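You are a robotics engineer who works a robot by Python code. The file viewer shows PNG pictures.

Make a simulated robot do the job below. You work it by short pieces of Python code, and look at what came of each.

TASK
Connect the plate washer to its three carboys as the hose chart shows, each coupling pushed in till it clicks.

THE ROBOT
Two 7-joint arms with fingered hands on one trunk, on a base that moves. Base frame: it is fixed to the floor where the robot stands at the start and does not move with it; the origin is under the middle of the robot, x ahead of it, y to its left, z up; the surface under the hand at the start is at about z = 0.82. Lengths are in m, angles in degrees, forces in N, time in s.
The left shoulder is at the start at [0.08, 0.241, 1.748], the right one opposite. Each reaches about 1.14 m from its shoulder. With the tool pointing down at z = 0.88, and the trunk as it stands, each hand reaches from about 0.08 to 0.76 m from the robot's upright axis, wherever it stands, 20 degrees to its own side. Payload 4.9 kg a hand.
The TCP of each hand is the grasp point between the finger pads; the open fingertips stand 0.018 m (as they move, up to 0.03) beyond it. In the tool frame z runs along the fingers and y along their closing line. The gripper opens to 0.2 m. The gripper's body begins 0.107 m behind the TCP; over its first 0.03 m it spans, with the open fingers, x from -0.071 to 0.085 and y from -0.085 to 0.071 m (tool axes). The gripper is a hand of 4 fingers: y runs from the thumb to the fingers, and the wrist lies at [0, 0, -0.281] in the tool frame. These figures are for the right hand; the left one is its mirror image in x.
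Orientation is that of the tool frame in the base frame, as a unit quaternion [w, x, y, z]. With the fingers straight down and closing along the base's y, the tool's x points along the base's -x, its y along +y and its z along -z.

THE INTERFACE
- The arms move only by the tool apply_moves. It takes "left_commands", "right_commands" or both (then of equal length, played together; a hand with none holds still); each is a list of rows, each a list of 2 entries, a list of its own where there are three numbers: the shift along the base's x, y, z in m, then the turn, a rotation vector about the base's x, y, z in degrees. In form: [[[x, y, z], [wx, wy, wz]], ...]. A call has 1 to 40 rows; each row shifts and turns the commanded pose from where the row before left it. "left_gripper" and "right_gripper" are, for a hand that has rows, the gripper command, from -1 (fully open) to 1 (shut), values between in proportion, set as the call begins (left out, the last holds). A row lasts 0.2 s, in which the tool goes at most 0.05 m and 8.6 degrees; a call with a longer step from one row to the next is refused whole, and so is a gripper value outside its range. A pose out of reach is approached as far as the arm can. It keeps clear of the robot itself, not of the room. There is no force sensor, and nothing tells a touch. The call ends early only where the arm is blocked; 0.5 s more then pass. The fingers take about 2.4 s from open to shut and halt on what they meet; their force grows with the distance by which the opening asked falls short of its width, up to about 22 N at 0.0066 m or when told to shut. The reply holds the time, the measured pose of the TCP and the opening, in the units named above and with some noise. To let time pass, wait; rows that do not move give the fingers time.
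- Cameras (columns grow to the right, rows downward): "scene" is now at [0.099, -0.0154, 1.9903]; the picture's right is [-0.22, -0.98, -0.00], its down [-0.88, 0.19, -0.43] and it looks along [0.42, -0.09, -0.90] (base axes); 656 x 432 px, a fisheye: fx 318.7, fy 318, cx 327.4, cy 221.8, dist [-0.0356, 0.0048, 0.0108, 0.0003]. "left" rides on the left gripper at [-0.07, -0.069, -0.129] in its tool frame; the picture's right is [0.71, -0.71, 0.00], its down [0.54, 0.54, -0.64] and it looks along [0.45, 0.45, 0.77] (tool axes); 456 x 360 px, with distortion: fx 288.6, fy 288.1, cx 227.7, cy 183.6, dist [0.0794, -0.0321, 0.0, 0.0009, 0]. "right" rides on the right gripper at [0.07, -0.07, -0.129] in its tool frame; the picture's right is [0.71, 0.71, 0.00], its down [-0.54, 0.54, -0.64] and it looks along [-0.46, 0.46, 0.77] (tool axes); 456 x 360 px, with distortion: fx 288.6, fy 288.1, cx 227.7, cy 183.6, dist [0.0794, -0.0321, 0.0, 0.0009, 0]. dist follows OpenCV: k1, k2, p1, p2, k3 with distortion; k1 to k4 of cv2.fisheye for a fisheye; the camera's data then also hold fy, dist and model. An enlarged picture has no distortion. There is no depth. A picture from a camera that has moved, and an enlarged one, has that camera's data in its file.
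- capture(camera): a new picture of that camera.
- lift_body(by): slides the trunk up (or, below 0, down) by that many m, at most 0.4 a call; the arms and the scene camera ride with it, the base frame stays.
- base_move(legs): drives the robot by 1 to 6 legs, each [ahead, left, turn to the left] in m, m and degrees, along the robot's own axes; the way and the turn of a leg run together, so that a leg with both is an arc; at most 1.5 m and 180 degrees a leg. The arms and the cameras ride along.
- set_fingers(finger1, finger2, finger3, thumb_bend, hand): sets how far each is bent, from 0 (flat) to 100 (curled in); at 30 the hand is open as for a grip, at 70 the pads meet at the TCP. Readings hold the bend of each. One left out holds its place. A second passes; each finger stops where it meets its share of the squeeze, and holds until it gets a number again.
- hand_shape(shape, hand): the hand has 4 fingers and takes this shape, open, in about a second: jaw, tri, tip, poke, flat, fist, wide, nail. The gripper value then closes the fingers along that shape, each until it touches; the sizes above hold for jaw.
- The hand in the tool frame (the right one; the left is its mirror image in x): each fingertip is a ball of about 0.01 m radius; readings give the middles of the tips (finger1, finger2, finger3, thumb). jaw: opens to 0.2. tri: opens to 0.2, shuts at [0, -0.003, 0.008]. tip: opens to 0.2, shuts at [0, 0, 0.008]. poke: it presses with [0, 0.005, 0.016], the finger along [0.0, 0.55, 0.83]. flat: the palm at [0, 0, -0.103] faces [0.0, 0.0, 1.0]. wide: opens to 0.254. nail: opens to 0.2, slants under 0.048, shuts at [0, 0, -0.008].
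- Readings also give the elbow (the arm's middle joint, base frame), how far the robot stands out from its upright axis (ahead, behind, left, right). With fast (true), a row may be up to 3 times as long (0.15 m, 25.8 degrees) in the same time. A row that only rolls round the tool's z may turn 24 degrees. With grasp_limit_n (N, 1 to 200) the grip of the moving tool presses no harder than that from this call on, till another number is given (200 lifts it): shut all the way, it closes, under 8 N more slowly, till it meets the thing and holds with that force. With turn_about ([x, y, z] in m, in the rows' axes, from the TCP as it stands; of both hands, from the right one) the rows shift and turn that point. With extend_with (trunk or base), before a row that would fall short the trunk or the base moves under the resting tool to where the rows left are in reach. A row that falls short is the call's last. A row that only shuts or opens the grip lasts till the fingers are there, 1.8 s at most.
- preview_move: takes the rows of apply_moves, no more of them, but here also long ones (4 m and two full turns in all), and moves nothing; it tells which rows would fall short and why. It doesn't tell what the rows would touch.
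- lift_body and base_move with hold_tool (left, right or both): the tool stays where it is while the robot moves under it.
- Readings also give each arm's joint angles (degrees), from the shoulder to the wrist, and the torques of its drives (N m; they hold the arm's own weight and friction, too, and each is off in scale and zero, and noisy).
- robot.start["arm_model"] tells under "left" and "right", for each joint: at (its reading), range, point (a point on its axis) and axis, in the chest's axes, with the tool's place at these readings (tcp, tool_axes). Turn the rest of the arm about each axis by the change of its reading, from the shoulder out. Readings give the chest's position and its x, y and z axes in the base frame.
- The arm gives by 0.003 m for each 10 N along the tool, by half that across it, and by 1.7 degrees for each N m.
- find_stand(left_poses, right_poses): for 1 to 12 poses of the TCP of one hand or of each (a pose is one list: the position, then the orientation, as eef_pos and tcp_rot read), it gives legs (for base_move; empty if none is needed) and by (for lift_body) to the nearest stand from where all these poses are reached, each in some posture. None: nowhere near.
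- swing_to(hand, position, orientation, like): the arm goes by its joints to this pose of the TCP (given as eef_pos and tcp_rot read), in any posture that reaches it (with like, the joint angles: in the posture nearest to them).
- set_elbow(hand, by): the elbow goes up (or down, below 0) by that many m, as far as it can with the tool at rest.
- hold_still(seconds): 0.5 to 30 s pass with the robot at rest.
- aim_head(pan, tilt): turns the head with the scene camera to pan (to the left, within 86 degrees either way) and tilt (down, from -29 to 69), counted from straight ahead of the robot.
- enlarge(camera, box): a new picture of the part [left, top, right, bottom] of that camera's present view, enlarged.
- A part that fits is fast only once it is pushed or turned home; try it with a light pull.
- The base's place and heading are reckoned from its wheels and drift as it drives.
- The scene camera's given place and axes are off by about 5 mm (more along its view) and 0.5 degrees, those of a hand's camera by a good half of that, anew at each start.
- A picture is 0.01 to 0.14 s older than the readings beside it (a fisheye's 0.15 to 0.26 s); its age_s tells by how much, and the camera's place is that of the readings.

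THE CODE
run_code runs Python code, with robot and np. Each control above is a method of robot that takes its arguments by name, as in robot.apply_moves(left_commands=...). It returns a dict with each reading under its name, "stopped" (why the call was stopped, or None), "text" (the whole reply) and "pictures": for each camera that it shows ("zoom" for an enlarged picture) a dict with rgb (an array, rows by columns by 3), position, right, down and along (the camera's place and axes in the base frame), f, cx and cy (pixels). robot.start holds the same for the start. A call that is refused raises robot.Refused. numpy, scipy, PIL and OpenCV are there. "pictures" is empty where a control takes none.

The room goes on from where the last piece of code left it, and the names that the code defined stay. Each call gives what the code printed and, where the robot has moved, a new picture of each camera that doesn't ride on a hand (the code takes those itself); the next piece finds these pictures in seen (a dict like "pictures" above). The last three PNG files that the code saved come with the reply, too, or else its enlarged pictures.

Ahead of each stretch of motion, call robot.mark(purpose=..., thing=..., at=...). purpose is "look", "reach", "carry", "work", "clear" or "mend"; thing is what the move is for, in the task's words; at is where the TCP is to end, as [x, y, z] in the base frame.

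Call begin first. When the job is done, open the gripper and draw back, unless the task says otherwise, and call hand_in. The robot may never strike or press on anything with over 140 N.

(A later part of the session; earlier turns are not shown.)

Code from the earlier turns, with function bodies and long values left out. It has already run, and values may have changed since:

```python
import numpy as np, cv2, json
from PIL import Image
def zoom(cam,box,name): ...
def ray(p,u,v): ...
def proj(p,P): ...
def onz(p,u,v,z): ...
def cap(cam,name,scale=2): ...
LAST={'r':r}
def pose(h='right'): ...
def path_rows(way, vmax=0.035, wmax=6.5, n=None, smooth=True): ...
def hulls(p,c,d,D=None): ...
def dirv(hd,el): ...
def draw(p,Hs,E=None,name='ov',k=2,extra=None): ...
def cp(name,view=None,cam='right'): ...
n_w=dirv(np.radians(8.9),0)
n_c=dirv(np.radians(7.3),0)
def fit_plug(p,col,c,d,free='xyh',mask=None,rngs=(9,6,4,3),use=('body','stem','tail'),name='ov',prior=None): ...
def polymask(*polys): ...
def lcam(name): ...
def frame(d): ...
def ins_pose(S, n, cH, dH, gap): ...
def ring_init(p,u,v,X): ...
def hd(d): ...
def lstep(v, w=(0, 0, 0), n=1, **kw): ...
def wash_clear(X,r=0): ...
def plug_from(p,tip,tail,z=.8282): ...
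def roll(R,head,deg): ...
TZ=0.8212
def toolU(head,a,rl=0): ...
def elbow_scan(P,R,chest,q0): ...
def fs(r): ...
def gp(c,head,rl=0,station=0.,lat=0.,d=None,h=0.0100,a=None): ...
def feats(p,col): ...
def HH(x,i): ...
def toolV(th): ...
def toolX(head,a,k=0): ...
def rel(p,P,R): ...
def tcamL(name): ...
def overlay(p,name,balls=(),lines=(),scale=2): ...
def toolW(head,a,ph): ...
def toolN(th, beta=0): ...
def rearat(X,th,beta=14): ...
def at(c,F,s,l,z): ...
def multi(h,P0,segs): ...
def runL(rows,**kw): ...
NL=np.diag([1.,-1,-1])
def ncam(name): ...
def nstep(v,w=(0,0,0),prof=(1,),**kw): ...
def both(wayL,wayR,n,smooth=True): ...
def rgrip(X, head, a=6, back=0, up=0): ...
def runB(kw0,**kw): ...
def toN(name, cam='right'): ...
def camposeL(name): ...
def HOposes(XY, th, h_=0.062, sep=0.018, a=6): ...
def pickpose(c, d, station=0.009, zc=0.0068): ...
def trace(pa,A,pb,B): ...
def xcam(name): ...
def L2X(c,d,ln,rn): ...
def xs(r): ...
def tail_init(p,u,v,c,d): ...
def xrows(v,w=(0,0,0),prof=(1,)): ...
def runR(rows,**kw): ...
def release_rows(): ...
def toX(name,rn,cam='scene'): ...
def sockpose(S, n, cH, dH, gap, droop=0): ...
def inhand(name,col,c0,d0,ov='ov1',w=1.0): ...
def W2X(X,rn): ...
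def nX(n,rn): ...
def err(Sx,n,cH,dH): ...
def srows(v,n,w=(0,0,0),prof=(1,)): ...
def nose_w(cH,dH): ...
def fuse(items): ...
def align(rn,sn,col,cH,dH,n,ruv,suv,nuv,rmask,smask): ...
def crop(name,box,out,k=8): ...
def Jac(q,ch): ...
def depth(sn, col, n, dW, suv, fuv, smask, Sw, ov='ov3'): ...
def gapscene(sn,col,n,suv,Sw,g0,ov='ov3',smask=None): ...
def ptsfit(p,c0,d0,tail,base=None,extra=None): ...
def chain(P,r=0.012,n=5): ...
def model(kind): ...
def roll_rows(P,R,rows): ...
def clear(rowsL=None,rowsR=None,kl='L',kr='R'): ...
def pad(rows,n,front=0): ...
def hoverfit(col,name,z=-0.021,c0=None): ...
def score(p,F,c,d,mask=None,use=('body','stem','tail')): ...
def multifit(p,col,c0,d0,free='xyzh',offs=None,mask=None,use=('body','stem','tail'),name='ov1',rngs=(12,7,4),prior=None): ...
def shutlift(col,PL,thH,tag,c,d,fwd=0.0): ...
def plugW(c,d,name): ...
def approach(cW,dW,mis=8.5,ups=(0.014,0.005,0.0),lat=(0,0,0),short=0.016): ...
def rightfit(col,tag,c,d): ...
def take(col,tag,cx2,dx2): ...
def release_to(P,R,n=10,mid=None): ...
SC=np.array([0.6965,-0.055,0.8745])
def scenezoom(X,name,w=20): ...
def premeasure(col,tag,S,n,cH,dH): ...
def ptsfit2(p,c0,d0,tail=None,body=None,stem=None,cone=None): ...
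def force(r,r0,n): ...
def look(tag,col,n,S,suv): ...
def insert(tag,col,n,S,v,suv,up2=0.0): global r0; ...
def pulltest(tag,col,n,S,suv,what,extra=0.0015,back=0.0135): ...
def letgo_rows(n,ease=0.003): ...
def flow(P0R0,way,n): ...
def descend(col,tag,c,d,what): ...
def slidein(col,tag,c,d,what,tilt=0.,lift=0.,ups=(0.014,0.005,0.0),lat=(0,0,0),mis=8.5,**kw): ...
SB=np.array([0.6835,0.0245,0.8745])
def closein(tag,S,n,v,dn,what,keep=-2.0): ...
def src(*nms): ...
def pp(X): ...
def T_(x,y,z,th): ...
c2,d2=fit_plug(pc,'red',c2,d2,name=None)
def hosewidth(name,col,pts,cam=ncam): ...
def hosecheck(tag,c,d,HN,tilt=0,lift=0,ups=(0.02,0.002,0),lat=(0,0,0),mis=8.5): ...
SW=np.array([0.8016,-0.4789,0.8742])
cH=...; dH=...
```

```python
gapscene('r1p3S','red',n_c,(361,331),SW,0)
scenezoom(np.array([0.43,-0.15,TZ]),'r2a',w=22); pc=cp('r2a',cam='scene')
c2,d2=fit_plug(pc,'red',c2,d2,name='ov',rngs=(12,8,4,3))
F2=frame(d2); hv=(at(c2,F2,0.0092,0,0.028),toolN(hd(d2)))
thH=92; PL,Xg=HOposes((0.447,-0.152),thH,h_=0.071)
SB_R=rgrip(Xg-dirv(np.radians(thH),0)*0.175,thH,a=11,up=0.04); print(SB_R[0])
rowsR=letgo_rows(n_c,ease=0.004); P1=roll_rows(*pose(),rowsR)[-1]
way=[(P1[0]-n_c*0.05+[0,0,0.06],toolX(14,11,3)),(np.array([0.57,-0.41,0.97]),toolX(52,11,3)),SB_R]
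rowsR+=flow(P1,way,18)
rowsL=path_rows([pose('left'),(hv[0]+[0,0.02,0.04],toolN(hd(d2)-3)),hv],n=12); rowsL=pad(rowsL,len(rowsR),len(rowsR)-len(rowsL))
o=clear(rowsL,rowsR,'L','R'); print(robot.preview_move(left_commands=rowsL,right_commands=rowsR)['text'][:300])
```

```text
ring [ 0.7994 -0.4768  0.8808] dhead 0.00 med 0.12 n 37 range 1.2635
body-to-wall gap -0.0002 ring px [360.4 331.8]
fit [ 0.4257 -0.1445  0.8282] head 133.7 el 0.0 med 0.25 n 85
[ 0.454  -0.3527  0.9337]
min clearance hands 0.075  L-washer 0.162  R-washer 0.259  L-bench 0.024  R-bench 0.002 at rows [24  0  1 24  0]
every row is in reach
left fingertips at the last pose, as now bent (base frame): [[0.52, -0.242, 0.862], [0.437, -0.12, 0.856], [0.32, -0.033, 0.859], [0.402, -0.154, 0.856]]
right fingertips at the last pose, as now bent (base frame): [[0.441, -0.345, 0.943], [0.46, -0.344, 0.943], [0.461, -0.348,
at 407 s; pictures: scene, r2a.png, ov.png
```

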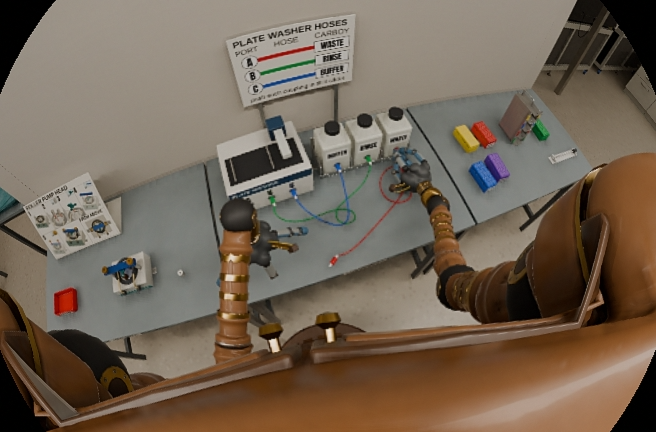

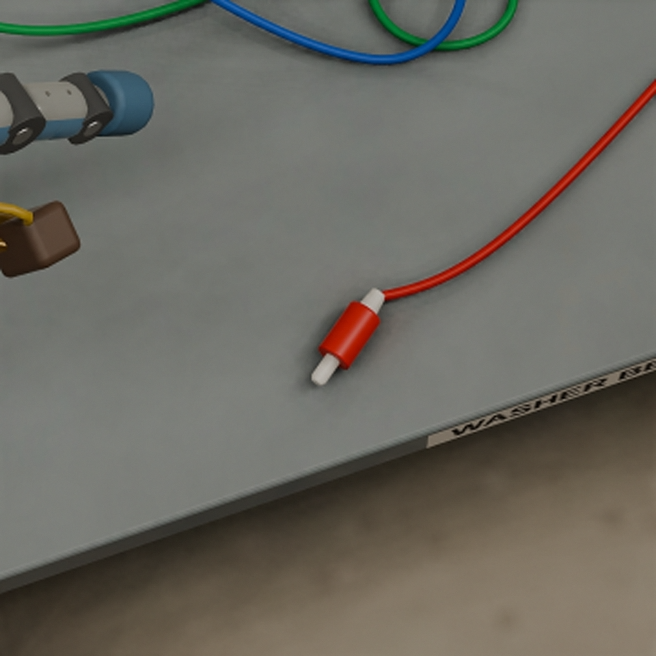

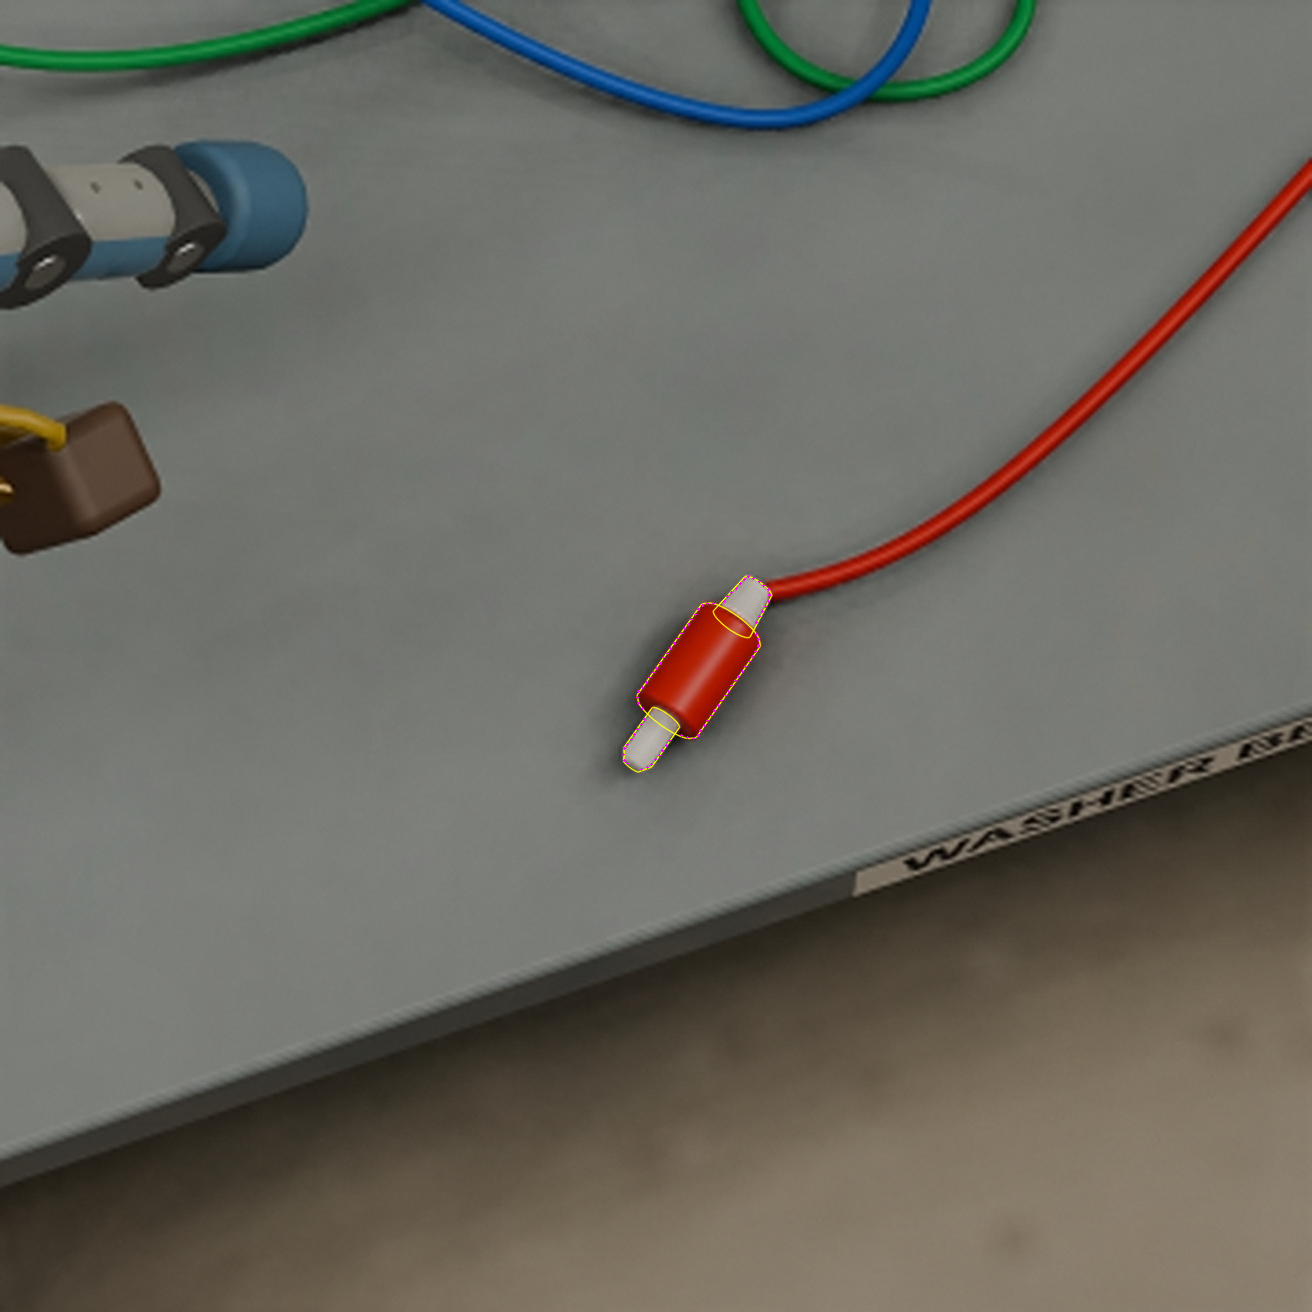

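```python
robot.mark(purpose='clear',thing='red coupling in WASTE let go; hands go on to the last red coupling',at=SB_R[0].tolist())
r=runB(dict(left_commands=rowsL,right_commands=rowsR),right_gripper=0.64)
scenezoom(np.array([0.64,-0.38,TZ]),'r2d0',w=115); zoom('left',[175,105,275,195],'r2v')
c,d=multifit(ncam('r2v'),'red',[-0.0092,0,-0.021],dirv(0,0),free='xyzhe',prior=lambda c,d:np.array([d[2]*5]))
```

```text
t 412.2 stopped None pos [0.4182, -0.1372, 0.8486] rot [0.001, 0.394, 0.919, 0.0] bend [0.0, 70.0, 0.0, 59.0] open 0.0298
 tips [[-0.1455, -0.0001, -0.0135], [0.0002, 0.0247, -0.0074], [0.144, 0.0, -0.0119], [-0.0004, -0.0249, -0.0086]]
 q [-10.7, 1.9, -34.9, 91.0, 1.1, -92.3, 89.3] tau [1.34, 13.84, 2.35, 11.77, -0.04, 0.4, 0.1] chest [0.0049, -0.0498, 1.5984]
t 412.2 stopped None pos [0.4485, -0.3524, 0.936] rot [-0.253, 0.283, 0.717, 0.584] bend [63.0, 63.0, 63.0, 63.0] open 0.0357
 tips [[0.0267, 0.001, 0.0076], [-0.0001, 0.0289, 0.0084], [-0.0276, 0.0, 0.0082], [-0.0002, -0.0274, 0.0089]]
 q [78.1, 16.1, -53.0, 58.7, -100.4, 115.5, 105.1] tau [-0.7, 17.2, 1.7, 10.01, 1.69, 0.94, 0.19] chest [0.0049, -0.0498, 1.5984]
fit [-0.0089 -0.0002 -0.0192] head -0.4 el -1.2 med 0.22 n 236
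at 412 s; pictures: scene, r2d0.png, r2v.png, ov1.png
```

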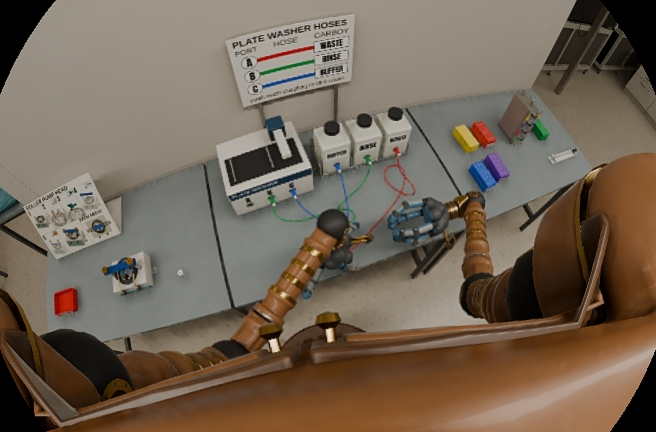

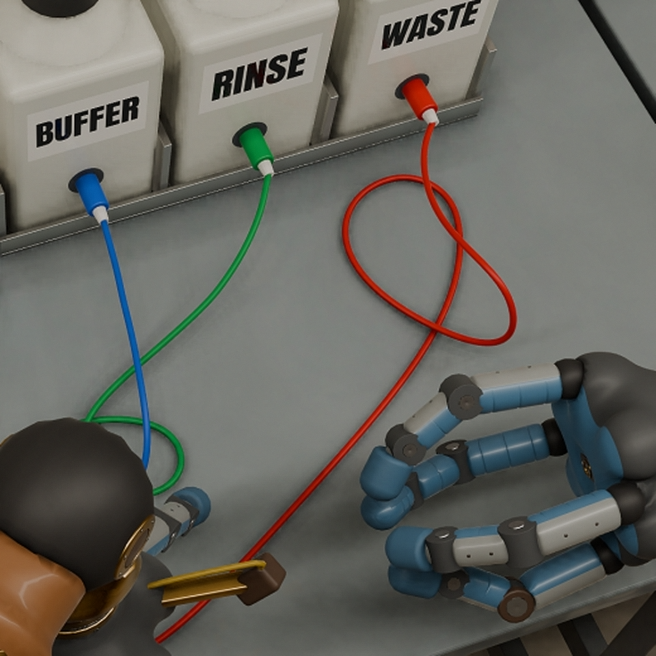

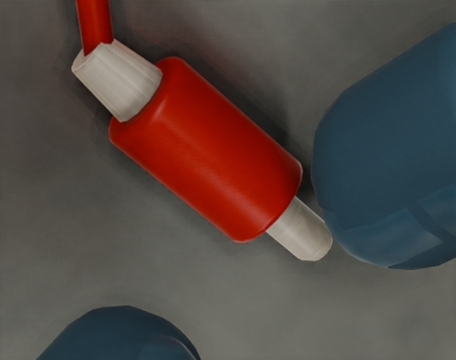

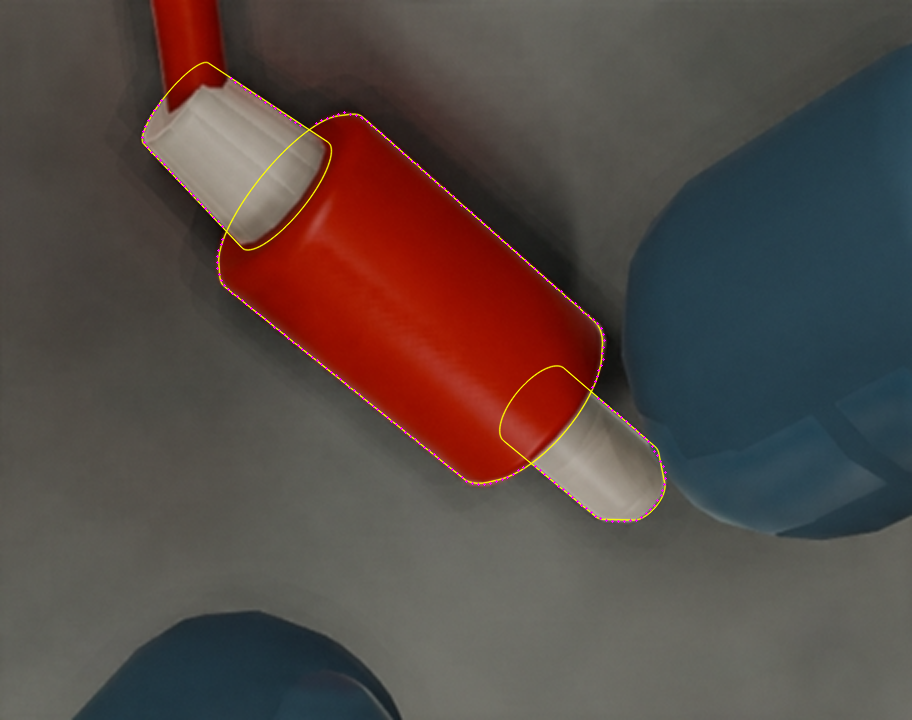

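```python
c,d,e=descend('red','r2',c,d,'second red coupling (for port A)')
```

```text
step [-0.      0.0004 -0.0262]
t 413.4 stopped None pos [0.4189, -0.1366, 0.822] rot [0.001, 0.394, 0.919, -0.001] bend [0.0, 70.0, 0.0, 59.0] open 0.0298
 tips [[-0.1455, -0.0001, -0.0135], [0.0002, 0.0247, -0.0074], [0.144, 0.0, -0.0119], [-0.0004, -0.0249, -0.0086]]
 q [-11.0, 2.4, -34.8, 86.9, 1.3, -88.6, 89.3] tau [1.14, 14.1, 1.98, 11.42, -0.03, 0.33, 0.15] chest [0.0051, -0.0498, 1.5984]
fit [-0.0085  0.0012  0.0074] head -0.6 el -1.3 med 0.25 n 178
pinch error [0.0007 0.0011 0.0004]
at 413 s; pictures: scene, r2w.png, ov1.png
```

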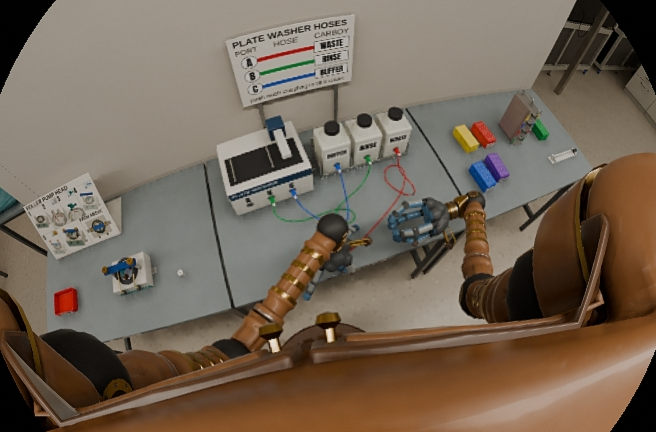

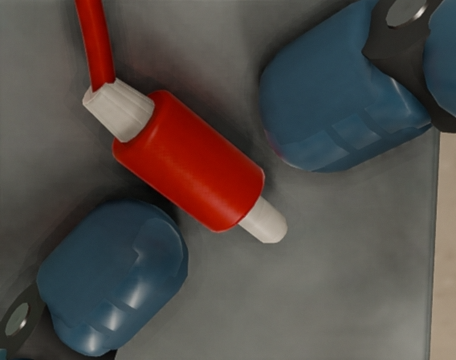

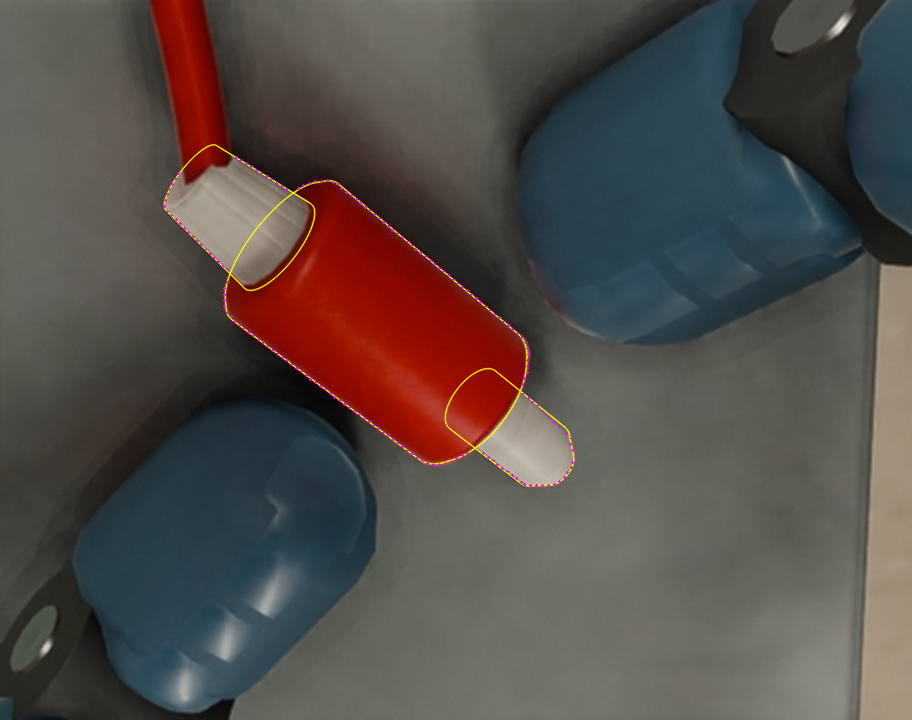

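```python
thH=92; PL,Xg=HOposes((0.457,-0.147),thH,h_=0.073)
robot.mark(purpose='carry',thing='second red coupling, lifted for the right hand',at=PL.tolist())
c,d=shutlift('red',PL,thH,'r2',c,d,e[0])
```

```text
t 415.8 stopped None pos [0.42, -0.1364, 0.824] rot [0.009, 0.394, 0.919, -0.004] bend [16.0, 73.0, 17.0, 63.0] open 0.0117
 tips [[-0.1309, 0.0005, -0.0017], [-0.0004, 0.0162, -0.0078], [0.1261, -0.0003, 0.0025], [-0.0001, -0.0149, -0.0077]]
 q [-10.7, 1.7, -34.7, 87.7, 1.0, -88.0, 89.0] tau [1.19, 10.9, 1.89, 9.43, -0.11, -0.49, 0.13] chest [0.0048, -0.0498, 1.5984]
fit [-0.0085  0.0007  0.0071] head -0.8 el -0.3 med 0.24 n 155
tip distance 0.0311
t 419.1 stopped None pos [0.4546, -0.1465, 0.8851] rot [-0.01, 0.696, 0.718, 0.005] bend [26.0, 73.0, 17.0, 63.0] open 0.0117
 tips [[-0.1169, -0.0001, 0.0063], [-0.0004, 0.0162, -0.0078], [0.1261, -0.0003, 0.0025], [-0.0001, -0.0149, -0.0077]]
 q [-10.3, 8.1, -36.8, 90.1, 4.3, -97.5, 49.2] tau [0.8, 16.91, 3.03, 11.49, -0.02, 0.15, 0.15] chest [0.0054, -0.0498, 1.5984]
fit [-0.0083  0.0003  0.0066] head 0.6 el 1.5 med 0.24 n 155
at 419 s; pictures: scene, r2l.png, r2r.png, r2b.png
```

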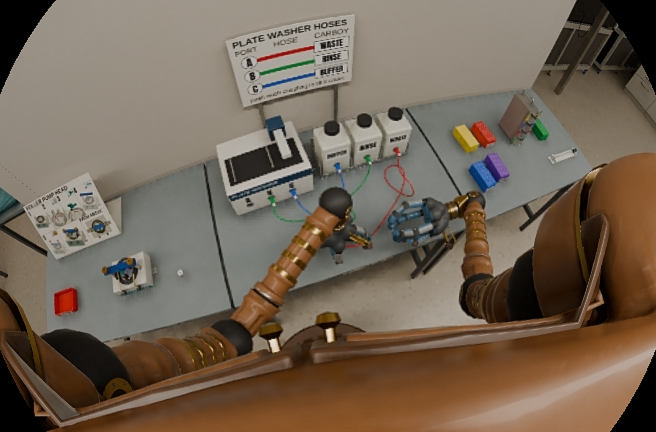

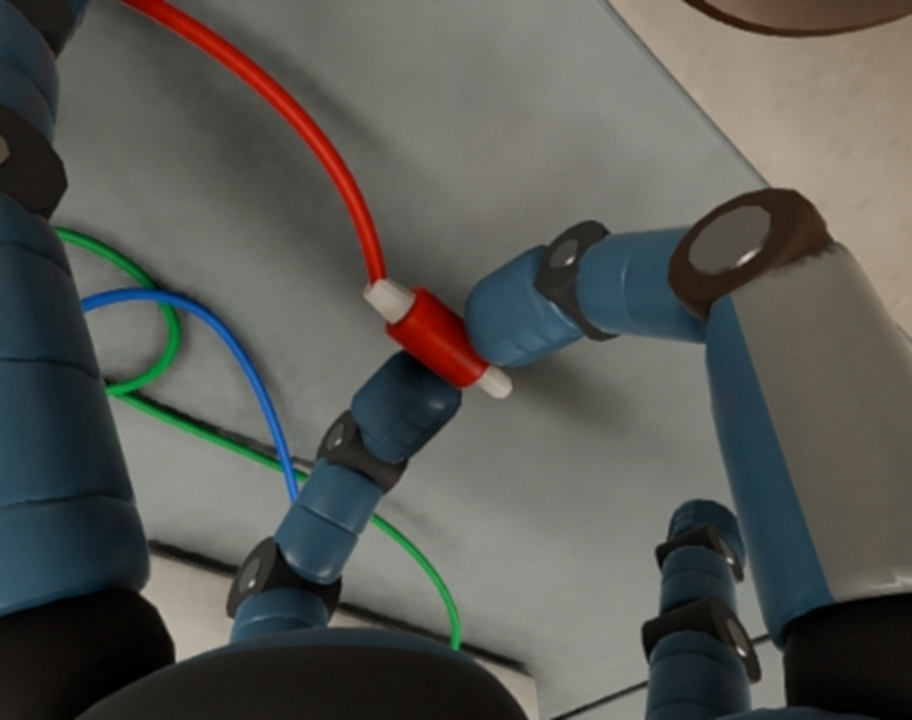

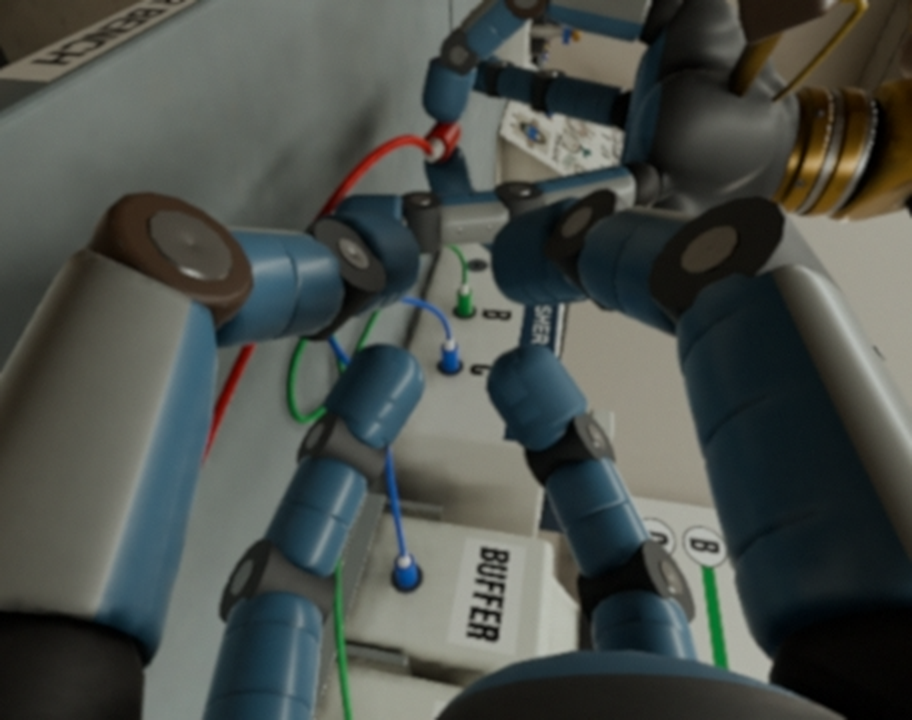

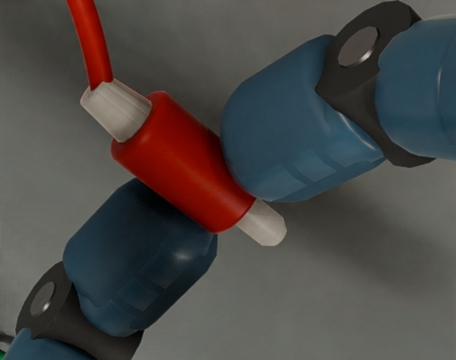

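```python
pa=ncam('r2l'); zoom('left',[50,0,230,150],'r2x'); q=ncam('r2x')
pts=[proj(q,ray(pa,*a)[0]+ray(pa,*a)[1]*0.15) for a in np.array([(376,265),(371,243),(362,218),(351,194),(336,166),(318,141),(293,111),(265,84),(235,59),(205,38),(175,20)])/2]
W_=hosewidth('r2x','red',pts); H=np.array([o+m*0.004165/w for o,m,w in W_]); print(np.round(H,4))
poseL_cam=camposeL('r2l'); pb_=toN('r2r'); Pl,Rl=camposeL('r2b'); Wm=Rl@NL
scenezoom(np.array([0.5,-0.26,TZ]),'r2s',w=40)
cW,dW=plugW(c,d,'r2b'); print(cW,hd(dW),np.degrees(np.arcsin(dW[2])))
for u,w in [(350,180),(330,205),(245,350),(210,440)]:
    print([np.round(onz(pb_,u/2,w/2,z),3).tolist() for z in(-0.02,-0.035,-0.05,-0.06)])
```

```text
[[-0.0336  0.0036  0.0038]
 [-0.0383  0.0071  0.0035]
 [-0.0436  0.0104  0.0029]
 [-0.0486  0.0125  0.0012]
 [-0.0547  0.0141 -0.001 ]
 [-0.0606  0.0152 -0.0024]
 [-0.0679  0.0157 -0.004 ]
 [-0.0751  0.0147 -0.0072]
 [-0.0823  0.0131 -0.0104]
 [-0.0889  0.0112 -0.0129]
 [-0.0954  0.0085 -0.0162]]
[ 0.4556 -0.1559  0.891 ] 92.3636937612794 2.7038781918065253
[[-0.088, 0.004, -0.02], [-0.052, -0.011, -0.035], [-0.016, -0.027, -0.05], [0.008, -0.037, -0.06]]
[[-0.113, 0.003, -0.02], [-0.081, -0.012, -0.035], [-0.049, -0.028, -0.05], [-0.027, -0.039, -0.06]]
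[[-0.196, -0.012, -0.02], [-0.175, -0.03, -0.035], [-0.155, -0.048, -0.05], [-0.142, -0.06, -0.06]]
[[-0.224, -0.026, -0.02], [-0.208, -0.046, -0.035], [-0.193, -0.066, -0.05], [-0.182, -0.079, -0.06]]
at 419 s; pictures: r2x.png, r2s.png
```

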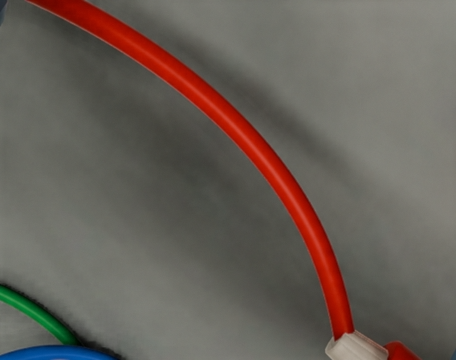

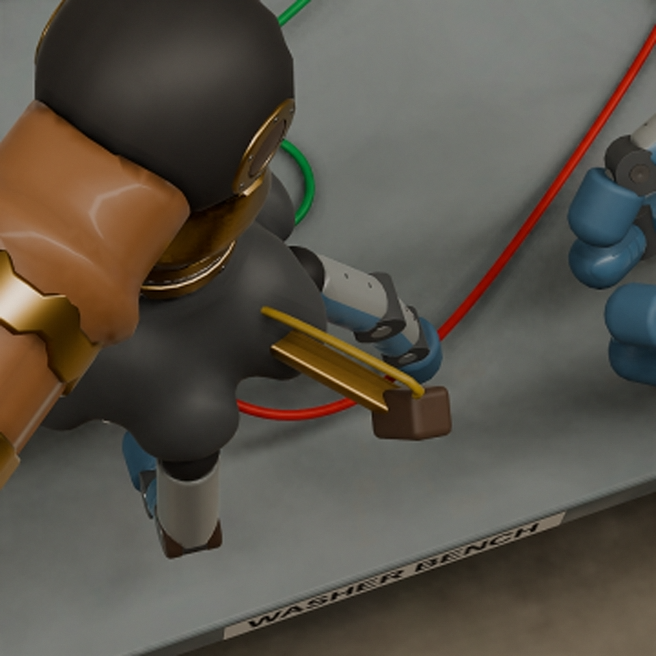

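```python
HN2=np.vstack([H[::2],[[-0.115,-0.002,-0.025],[-0.14,-0.022,-0.038],[-0.17,-0.05,-0.05],[-0.21,-0.088,-0.06]]])
hosecheck('r2',c,d,HN2,lift=0.0,ups=(0.02,0.0,0.0),lat=(0,0.002,0.002))
res=slidein('red','r2',c,d,'second red coupling (take it from the left hand)',ups=(0.02,0.0,0.0),lat=(0,0.002,0.002),right_gripper=0.42)
```

```text
(0.02, 0.0, 0.0) (0, 0.002, 0.002) hose clearance [30 25 21 18 14 11  8  5  4  4  3  5  5  7  8  8  9 11  9  8]
min clearance hands 0.003  L-washer 0.166  R-washer 0.202  L-bench 0.044  R-bench 0.011 at rows [12  0 27  0 19]
heading 92.4 pitch 5.8
min clearance hands 0.003  L-washer 0.166  R-washer 0.210  L-bench 0.044  R-bench 0.011 at rows [ 7  0 13  0 11]
every row is in reach
left fingertips at the last pose, as now bent (base frame): [[0.46, -0.263, 0.877], [0.472, -0.146
t 422.3 stopped None pos [0.455, -0.1461, 0.8854] rot [-0.009, 0.695, 0.719, 0.005] bend [26.0, 73.0, 17.0, 63.0] open 0.0117
 tips [[-0.1169, -0.0001, 0.0063], [-0.0004, 0.0162, -0.0078], [0.1261, -0.0003, 0.0025], [-0.0001, -0.0149, -0.0077]]
 q [-10.3, 8.1, -36.8, 90.1, 4.3, -97.5, 49.2] tau [1.19, 16.57, 2.68, 11.53, 0.03, 0.12, 0.18] chest [0.0063, -0.05, 1.5994]
t 422.3 stopped None pos [0.4579, -0.1928, 0.8909] rot [-0.272, 0.267, 0.691, 0.615] bend [59.0, 58.0, 58.0, 58.0] open 0.0585
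 tips [[0.0384, 0.0006, 0.0076], [0.0, 0.0389, 0.0081], [-0.0387, 0.0, 0.0083], [0.0, -0.039, 0.0074]]
 q [69.2, 9.6, -57.5, 54.6, -95.7, 103.8, 102.2] tau [0.52, 10.98, 1.38, 10.37, 1.66, 1.31, 0.16] chest [0.0063, -0.05, 1.5994]
via poses [0.0295 0.0007 0.0059] -0.28853950295305886 8.312167776944449
fit [0.0245 0.0001 0.0036] head 0.1 el 8.9 med 0.25 n 176
at 422 s; pictures: scene, r2d.png, r2e.png, ov1.png
```

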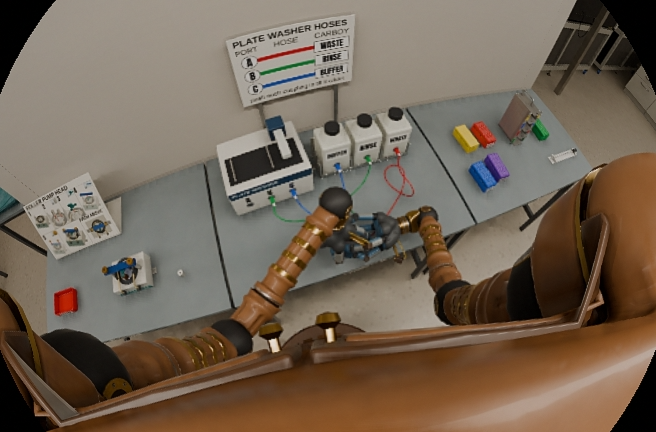

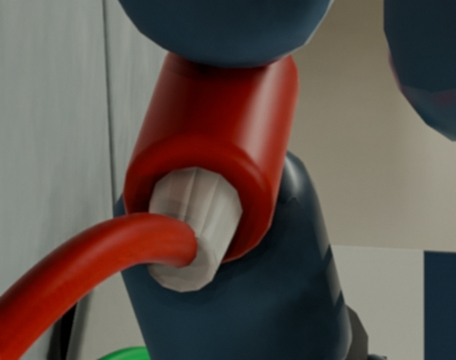

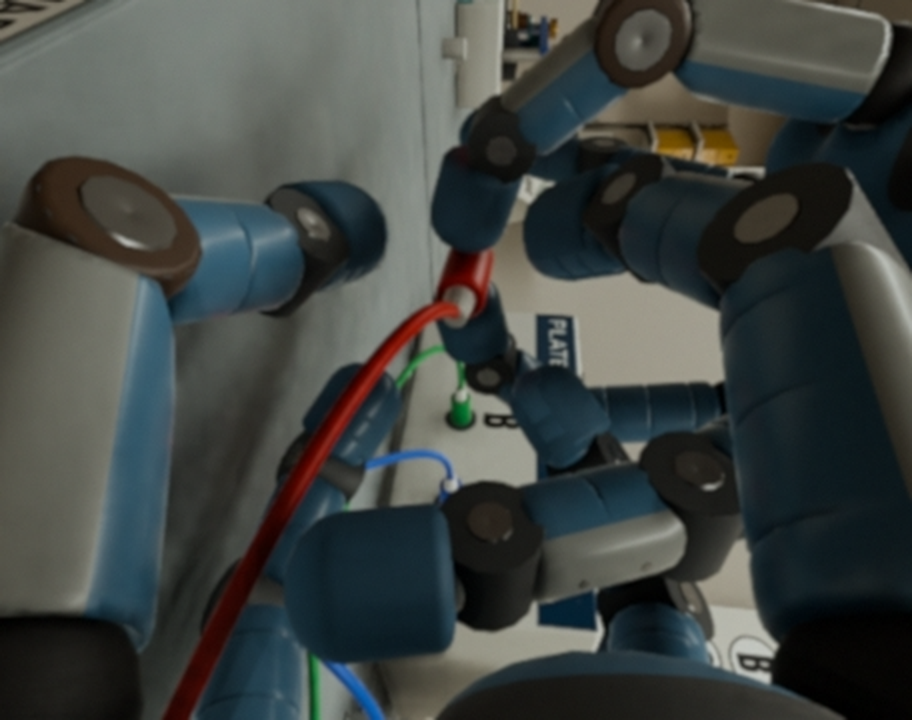

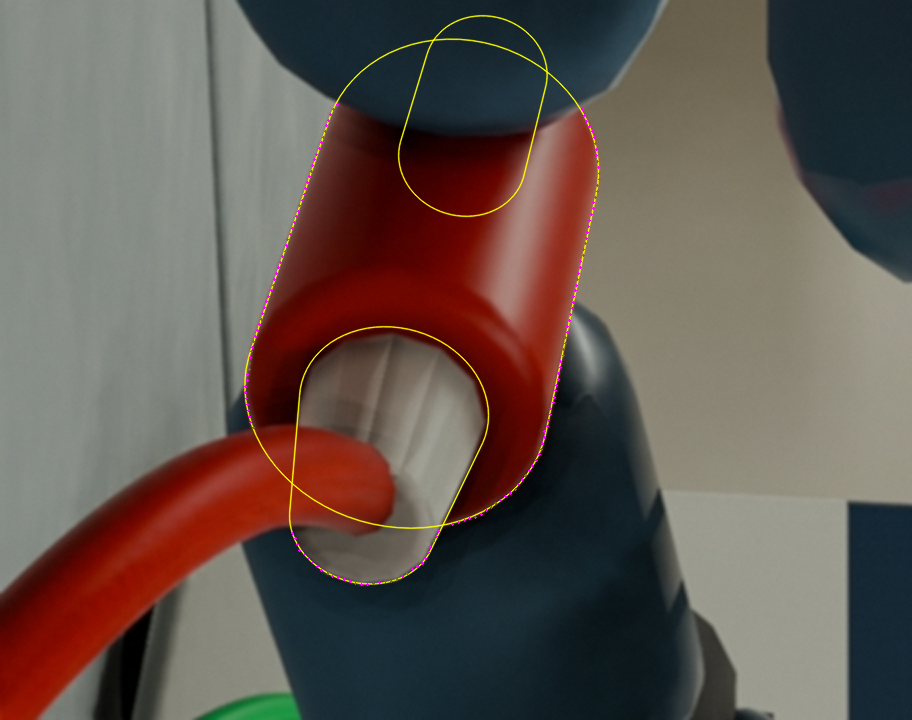

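```python
cx1,dx1=take('red','r2',res[0]-np.array([0.0004,0,0]),res[1])
```

```text
step [0.0157 0.0001 0.0023]
t 423.8 [59.0, 58.0, 58.0, 58.0] tips [[-0.0004, 0.0267, 0.0276], [0.0001, -0.0275, 0.0275], [0.0003, -0.0274, -0.0274], [-0.0006, 0.0276, -0.0276]] open 0.0585 TCP [0.456, -0.1768, 0.8921] tau [0.29, 9.75, 0.44, 10.18, 1.73, 1.15, 0.17] 
fit [ 0.009  -0.0008  0.0019] head -0.0 el 9.1 med 0.25 n 186
grip point [ 0.0006 -0.0008  0.0006]
t 427.3 [68.0, 67.0, 67.0, 68.0] tips [[0.0017, 0.0099, 0.01], [0.0015, -0.012, 0.0121], [0.0001, -0.0128, -0.0127], [0.0007, 0.0111, -0.011]] open 0.0094 TCP [0.4556, -0.1773, 0.892] tau [-0.53, 9.11, 0.17, 9.82, 1.68, 1.14, 0.2] 
left tips [[-0.1169, -0.0001, 0.0063], [0.0016, 0.0163, -0.0077], [0.1261, -0.0003, 0.0025], [-0.0001, -0.0149, -0.0077]]
at 427 s; pictures: scene, r2f.png, r2g.png, r2h.png
```

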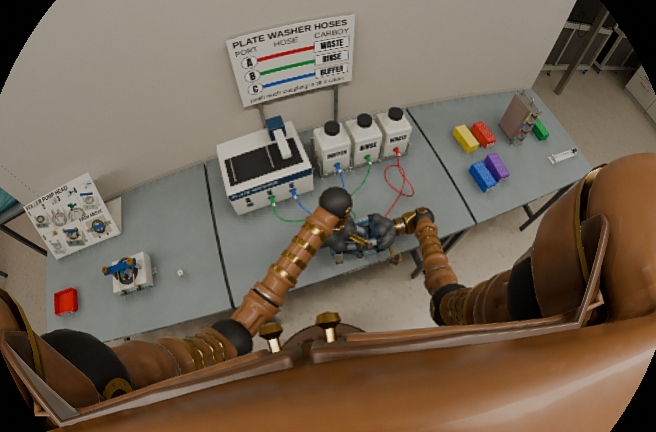

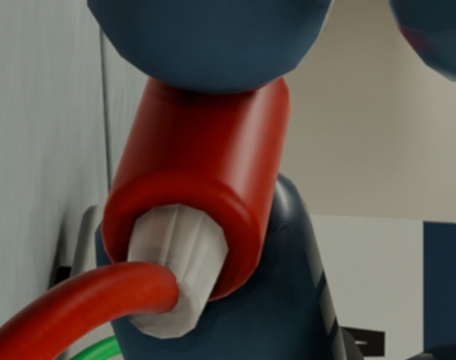

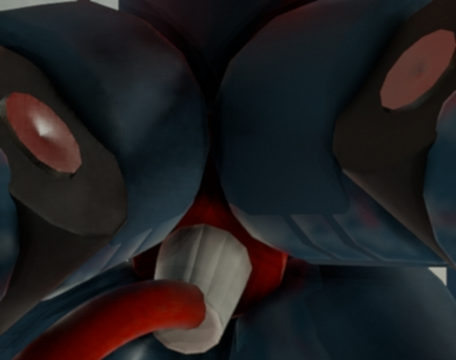

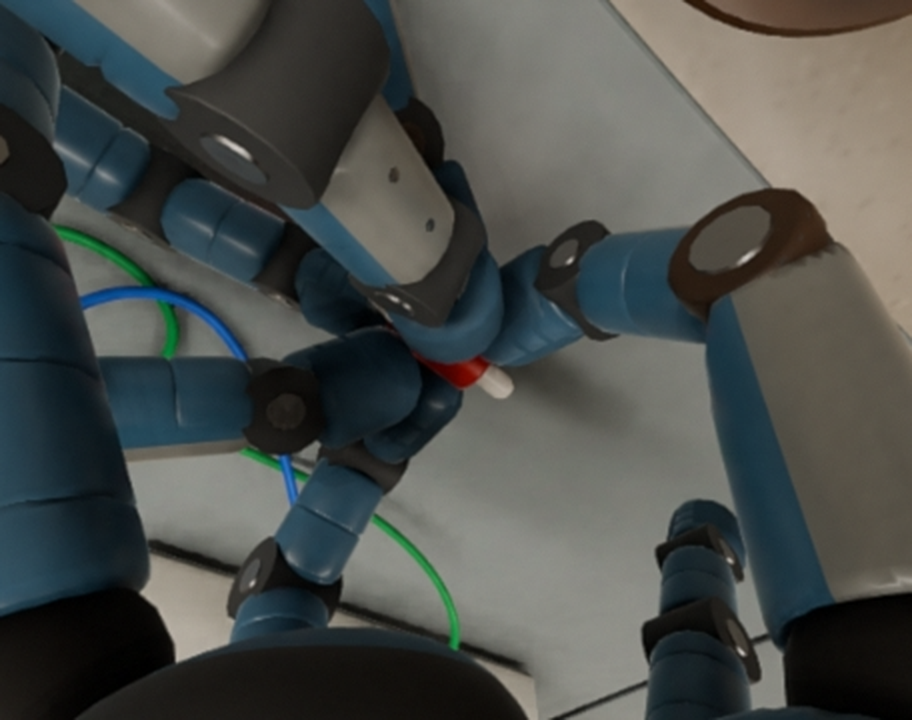

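```python
p=scenezoom(np.array([0.66,0.08,0.874]),'a0',w=40); pc=cp('a0',cam='scene')
SA=np.array([0.6715,0.104,0.874]); print(proj(pc,SA),SB,SC)
cH=np.array([0.0090,-0.0008,0.0017]); dH=dirv(0,np.radians(9.1))
pre=sockpose(SA,n_w,cH,dH,0.03); pre=(pre[0]+[0,0,0.010],pre[1]); print(pre[0])
rowsL=release_to(np.array([0.37,0.41,1.01]),toolN(90),n=16,mid=[(np.array([0.445,0.0,0.985]),toolN(92))])
wayR=[(np.array([0.462,-0.125,0.915]),toolX(88,7,3)),(np.array([0.495,-0.015,0.93]),toolX(60,8,3)),(np.array([0.55,0.068,0.918]),toolX(25,9,3)),pre]
rr1=path_rows([pose()]+wayR,n=21)
N_=11+len(rr1); rL=pad(rowsL,N_); rR=pad(rr1,N_,11)
o=clear(rL,rR,'L','Rg'); print(np.round(o[:,0],3)); print(np.round(o[:,2],3))
print(robot.preview_move(left_commands=rL,right_commands=rR)['text'][:500])
print(max(np.linalg.norm(x[0]) for x in rL),max(np.linalg.norm(x[1]) for x in rR))
```

```text
[310.931  318.8263] [0.6835 0.0245 0.8745] [ 0.6965 -0.055   0.8745]
[0.5992 0.0935 0.885 ]
min clearance hands -0.024  L-washer 0.159  R-washer 0.051  L-bench 0.060  R-bench 0.018 at rows [ 0  7 32  0 32]
[-0.024 -0.024 -0.021 -0.014 -0.005  0.008  0.017  0.026  0.037  0.057
  0.077  0.1    0.113  0.123  0.13   0.141  0.154  0.169  0.182  0.197
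  0.213  0.231  0.242  0.244  0.231  0.208  0.185  0.164  0.148  0.139
  0.136  0.137  0.14 ]
[0.213 0.213 0.213 0.213 0.213 0.213 0.213 0.213 0.213 0.213 0.213 0.213
 0.209 0.204 0.198 0.194 0.19  0.186 0.18  0.173 0.166 0.158 0.149 0.141
 0.132 0.123 0.115 0.106 0.094 0.081 0.067 0.057 0.051]
every row is in reach
left fingertips at the last pose, as now bent (base frame): [[0.37, 0.293, 1.005], [0.386, 0.411, 1.018], [0.37, 0.536, 1.008], [0.355, 0.411, 1.018]]
right fingertips at the last pose, as now bent (base frame): [[0.608, 0.106, 0.893], [0.612, 0.084, 0.894], [0.607, 0.083, 0.87], [0.605, 0.106, 0.872]]
0.03653558889322345 4.7118885483400845
at 427 s; pictures: scene, a0.png
```

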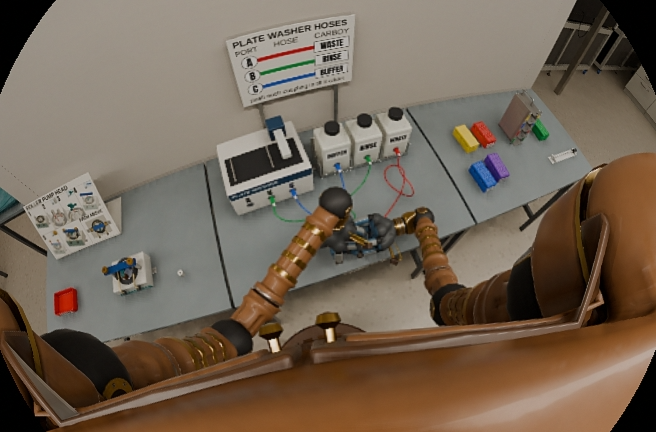

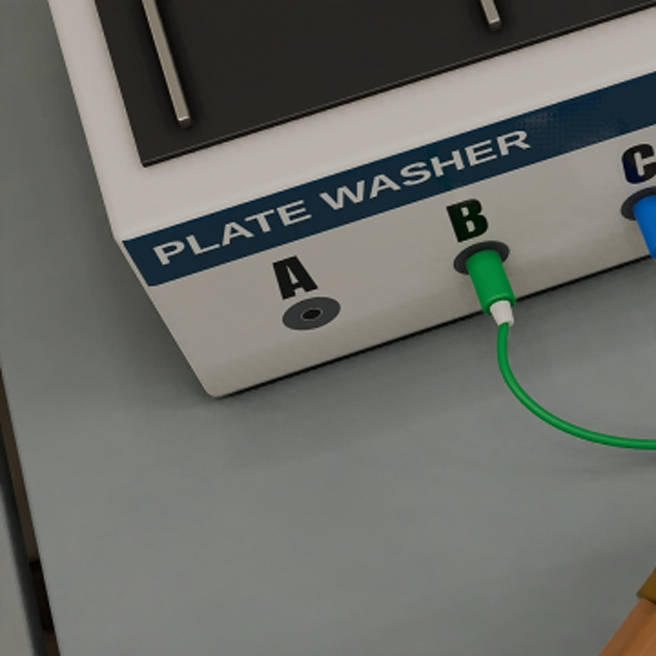

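```python
robot.mark(purpose='carry',thing='second red coupling to washer port A',at=pre[0].tolist())
r=runB(dict(left_commands=rL,right_commands=rR),left_gripper=0.71,right_gripper=1,grasp_limit_n=14)
scenezoom(np.array([0.6,-0.2,TZ]),'r2z',w=170)
cH0,dH0=cH.copy(),dH.copy()
_c,_d,v,dn=premeasure('red','r2',SA,n_w,cH,dH)
p=xcam('r2i'); draw(p,hulls(p,cH,dH).values(),[],'ov1'); Image.open('ov2.png').save('ov3.png'); Image.open('r2z.png').save('ov4.png')
```

```text
t 436.1 stopped None pos [0.3694, 0.412, 1.0093] rot [0.0, 0.708, 0.706, 0.0] bend [0.0, 70.0, 0.0, 59.0] open 0.0293
 tips [[-0.1462, -0.0002, -0.0134], [0.0003, 0.0235, -0.0085], [0.1454, 0.0, -0.0149], [0.0005, -0.0247, -0.0081]]
 q [5.7, -10.6, 27.7, 124.8, 5.5, -115.2, -30.8] tau [0.91, 6.75, 2.82, 10.92, -0.06, 0.2, 0.2] chest [0.0047, -0.0438, 1.5991]
t 436.1 stopped None pos [0.5997, 0.0943, 0.884] rot [0.202, 0.681, 0.345, 0.614] bend [71.0, 70.0, 69.0, 69.0] open 0.0063
 tips [[0.0092, 0.0007, 0.0057], [0.0004, 0.0119, 0.0068], [-0.0132, -0.0003, 0.0057], [-0.0004, -0.0093, 0.0071]]
 q [91.5, -50.4, -38.6, 59.5, -82.0, 49.3, 55.1] tau [0.05, -24.78, -8.64, 2.12, 0.18, 1.98, 0.16] chest [0.0047, -0.0438, 1.5991]
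fit [ 0.0089 -0.001   0.0012] head 2.3 el 18.2 med 0.43 n 11
ring [ 0.0638 -0.0027  0.0032] dhead 0.00 med 0.37 n 183 range 0.2251
socket world [0.6713 0.103  0.8737]
socket from nose: gap 0.0288 left -0.0028 up -0.0110 | plug vs axis: head 2.0 el 8.6
at 436 s; pictures: scene, ov1.png, ov3.png, ov4.png
```

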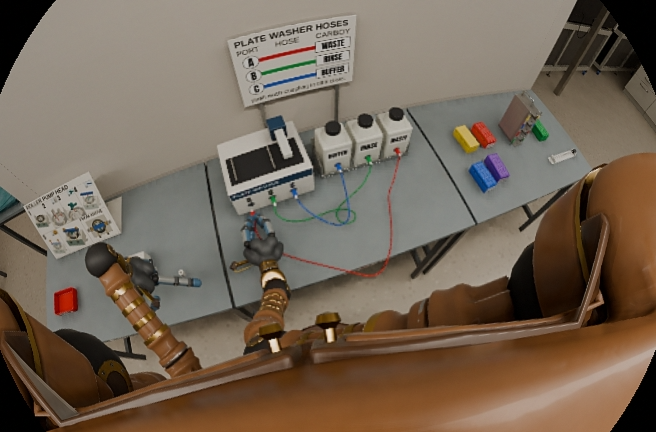

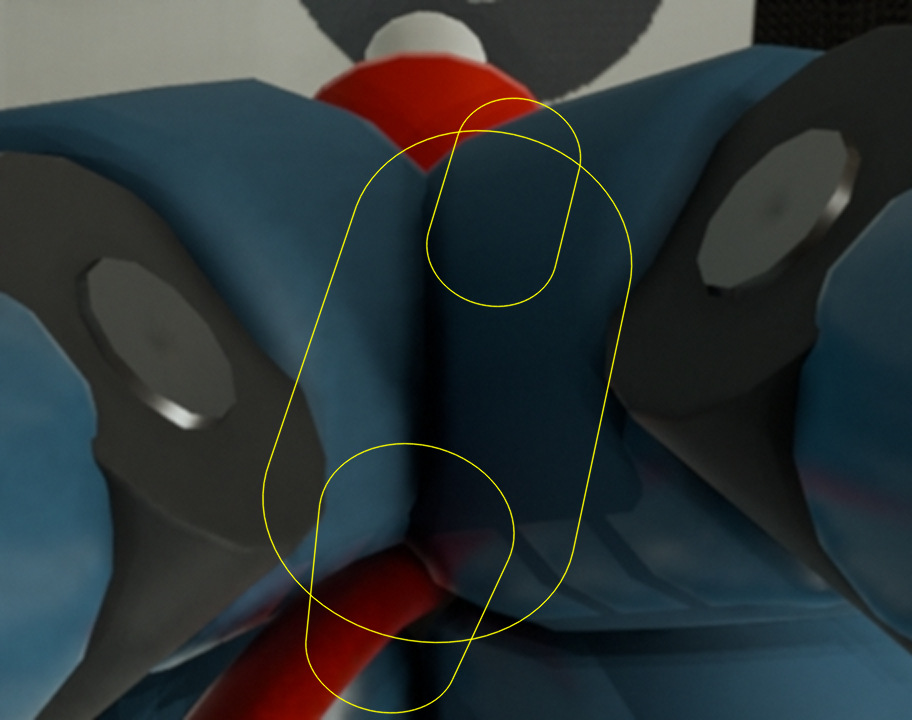

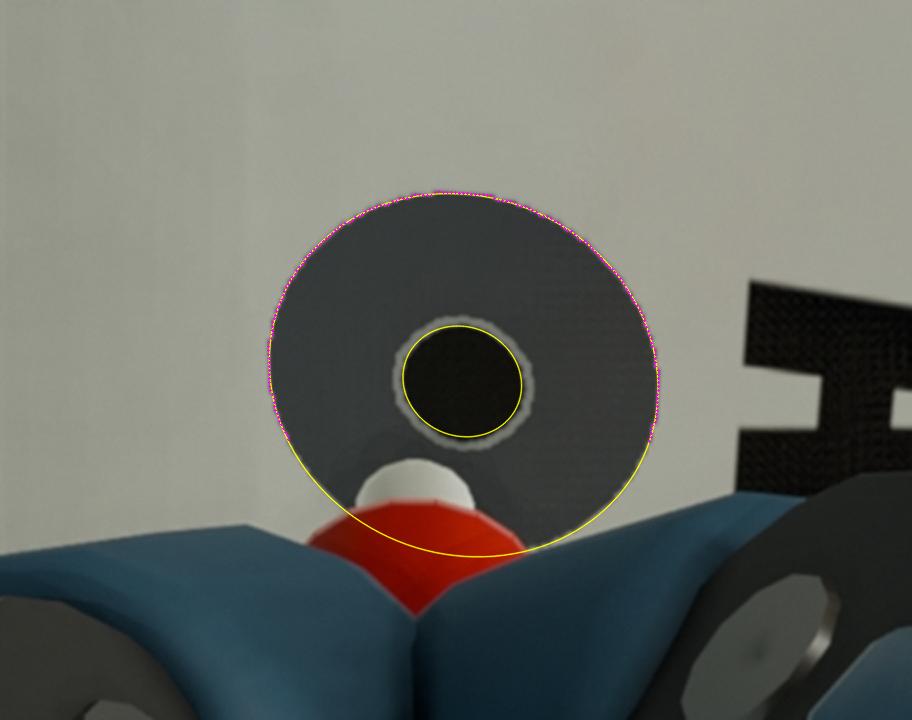

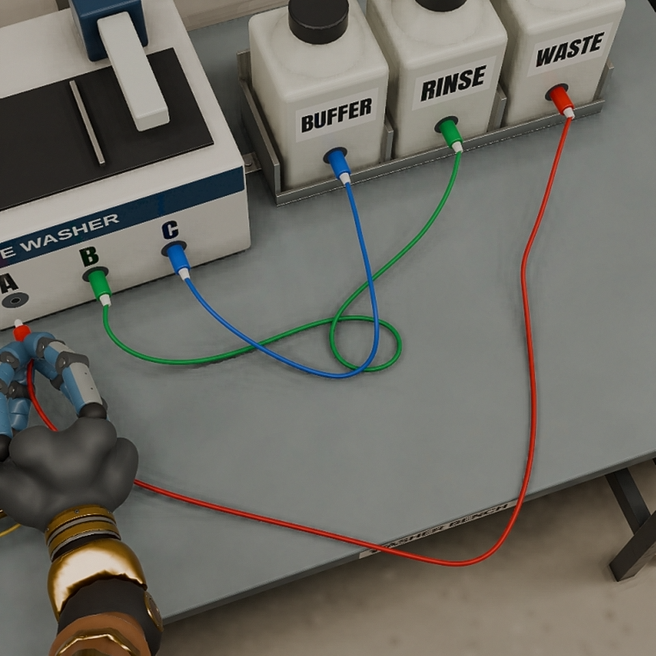

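```python
scenezoom(np.array([0.64,0.098,0.88]),'r2o0'); crop('r2o0',(250,250,410,450),'ov2',12)
zoom('right',[190,95,260,150],'r2i2'); Image.open('r2i2.png').resize((912,720),Image.LANCZOS).save('ov1.png'); cap('right','r2j2')
xs(LAST['r'])
```

```text
t 436.1 [71.0, 70.0, 69.0, 69.0] tips [[-0.0023, 0.006, 0.007], [-0.0012, -0.0081, 0.0087], [-0.0023, -0.0091, -0.0095], [-0.0009, 0.0063, -0.0069]] open 0.0063 TCP [0.5997, 0.0943, 0.884] tau [0.05, -24.78, -8.64, 2.12, 0.18, 1.98, 0.16]
at 436 s; pictures: r2i2.png, ov1.png, r2j2.png
```

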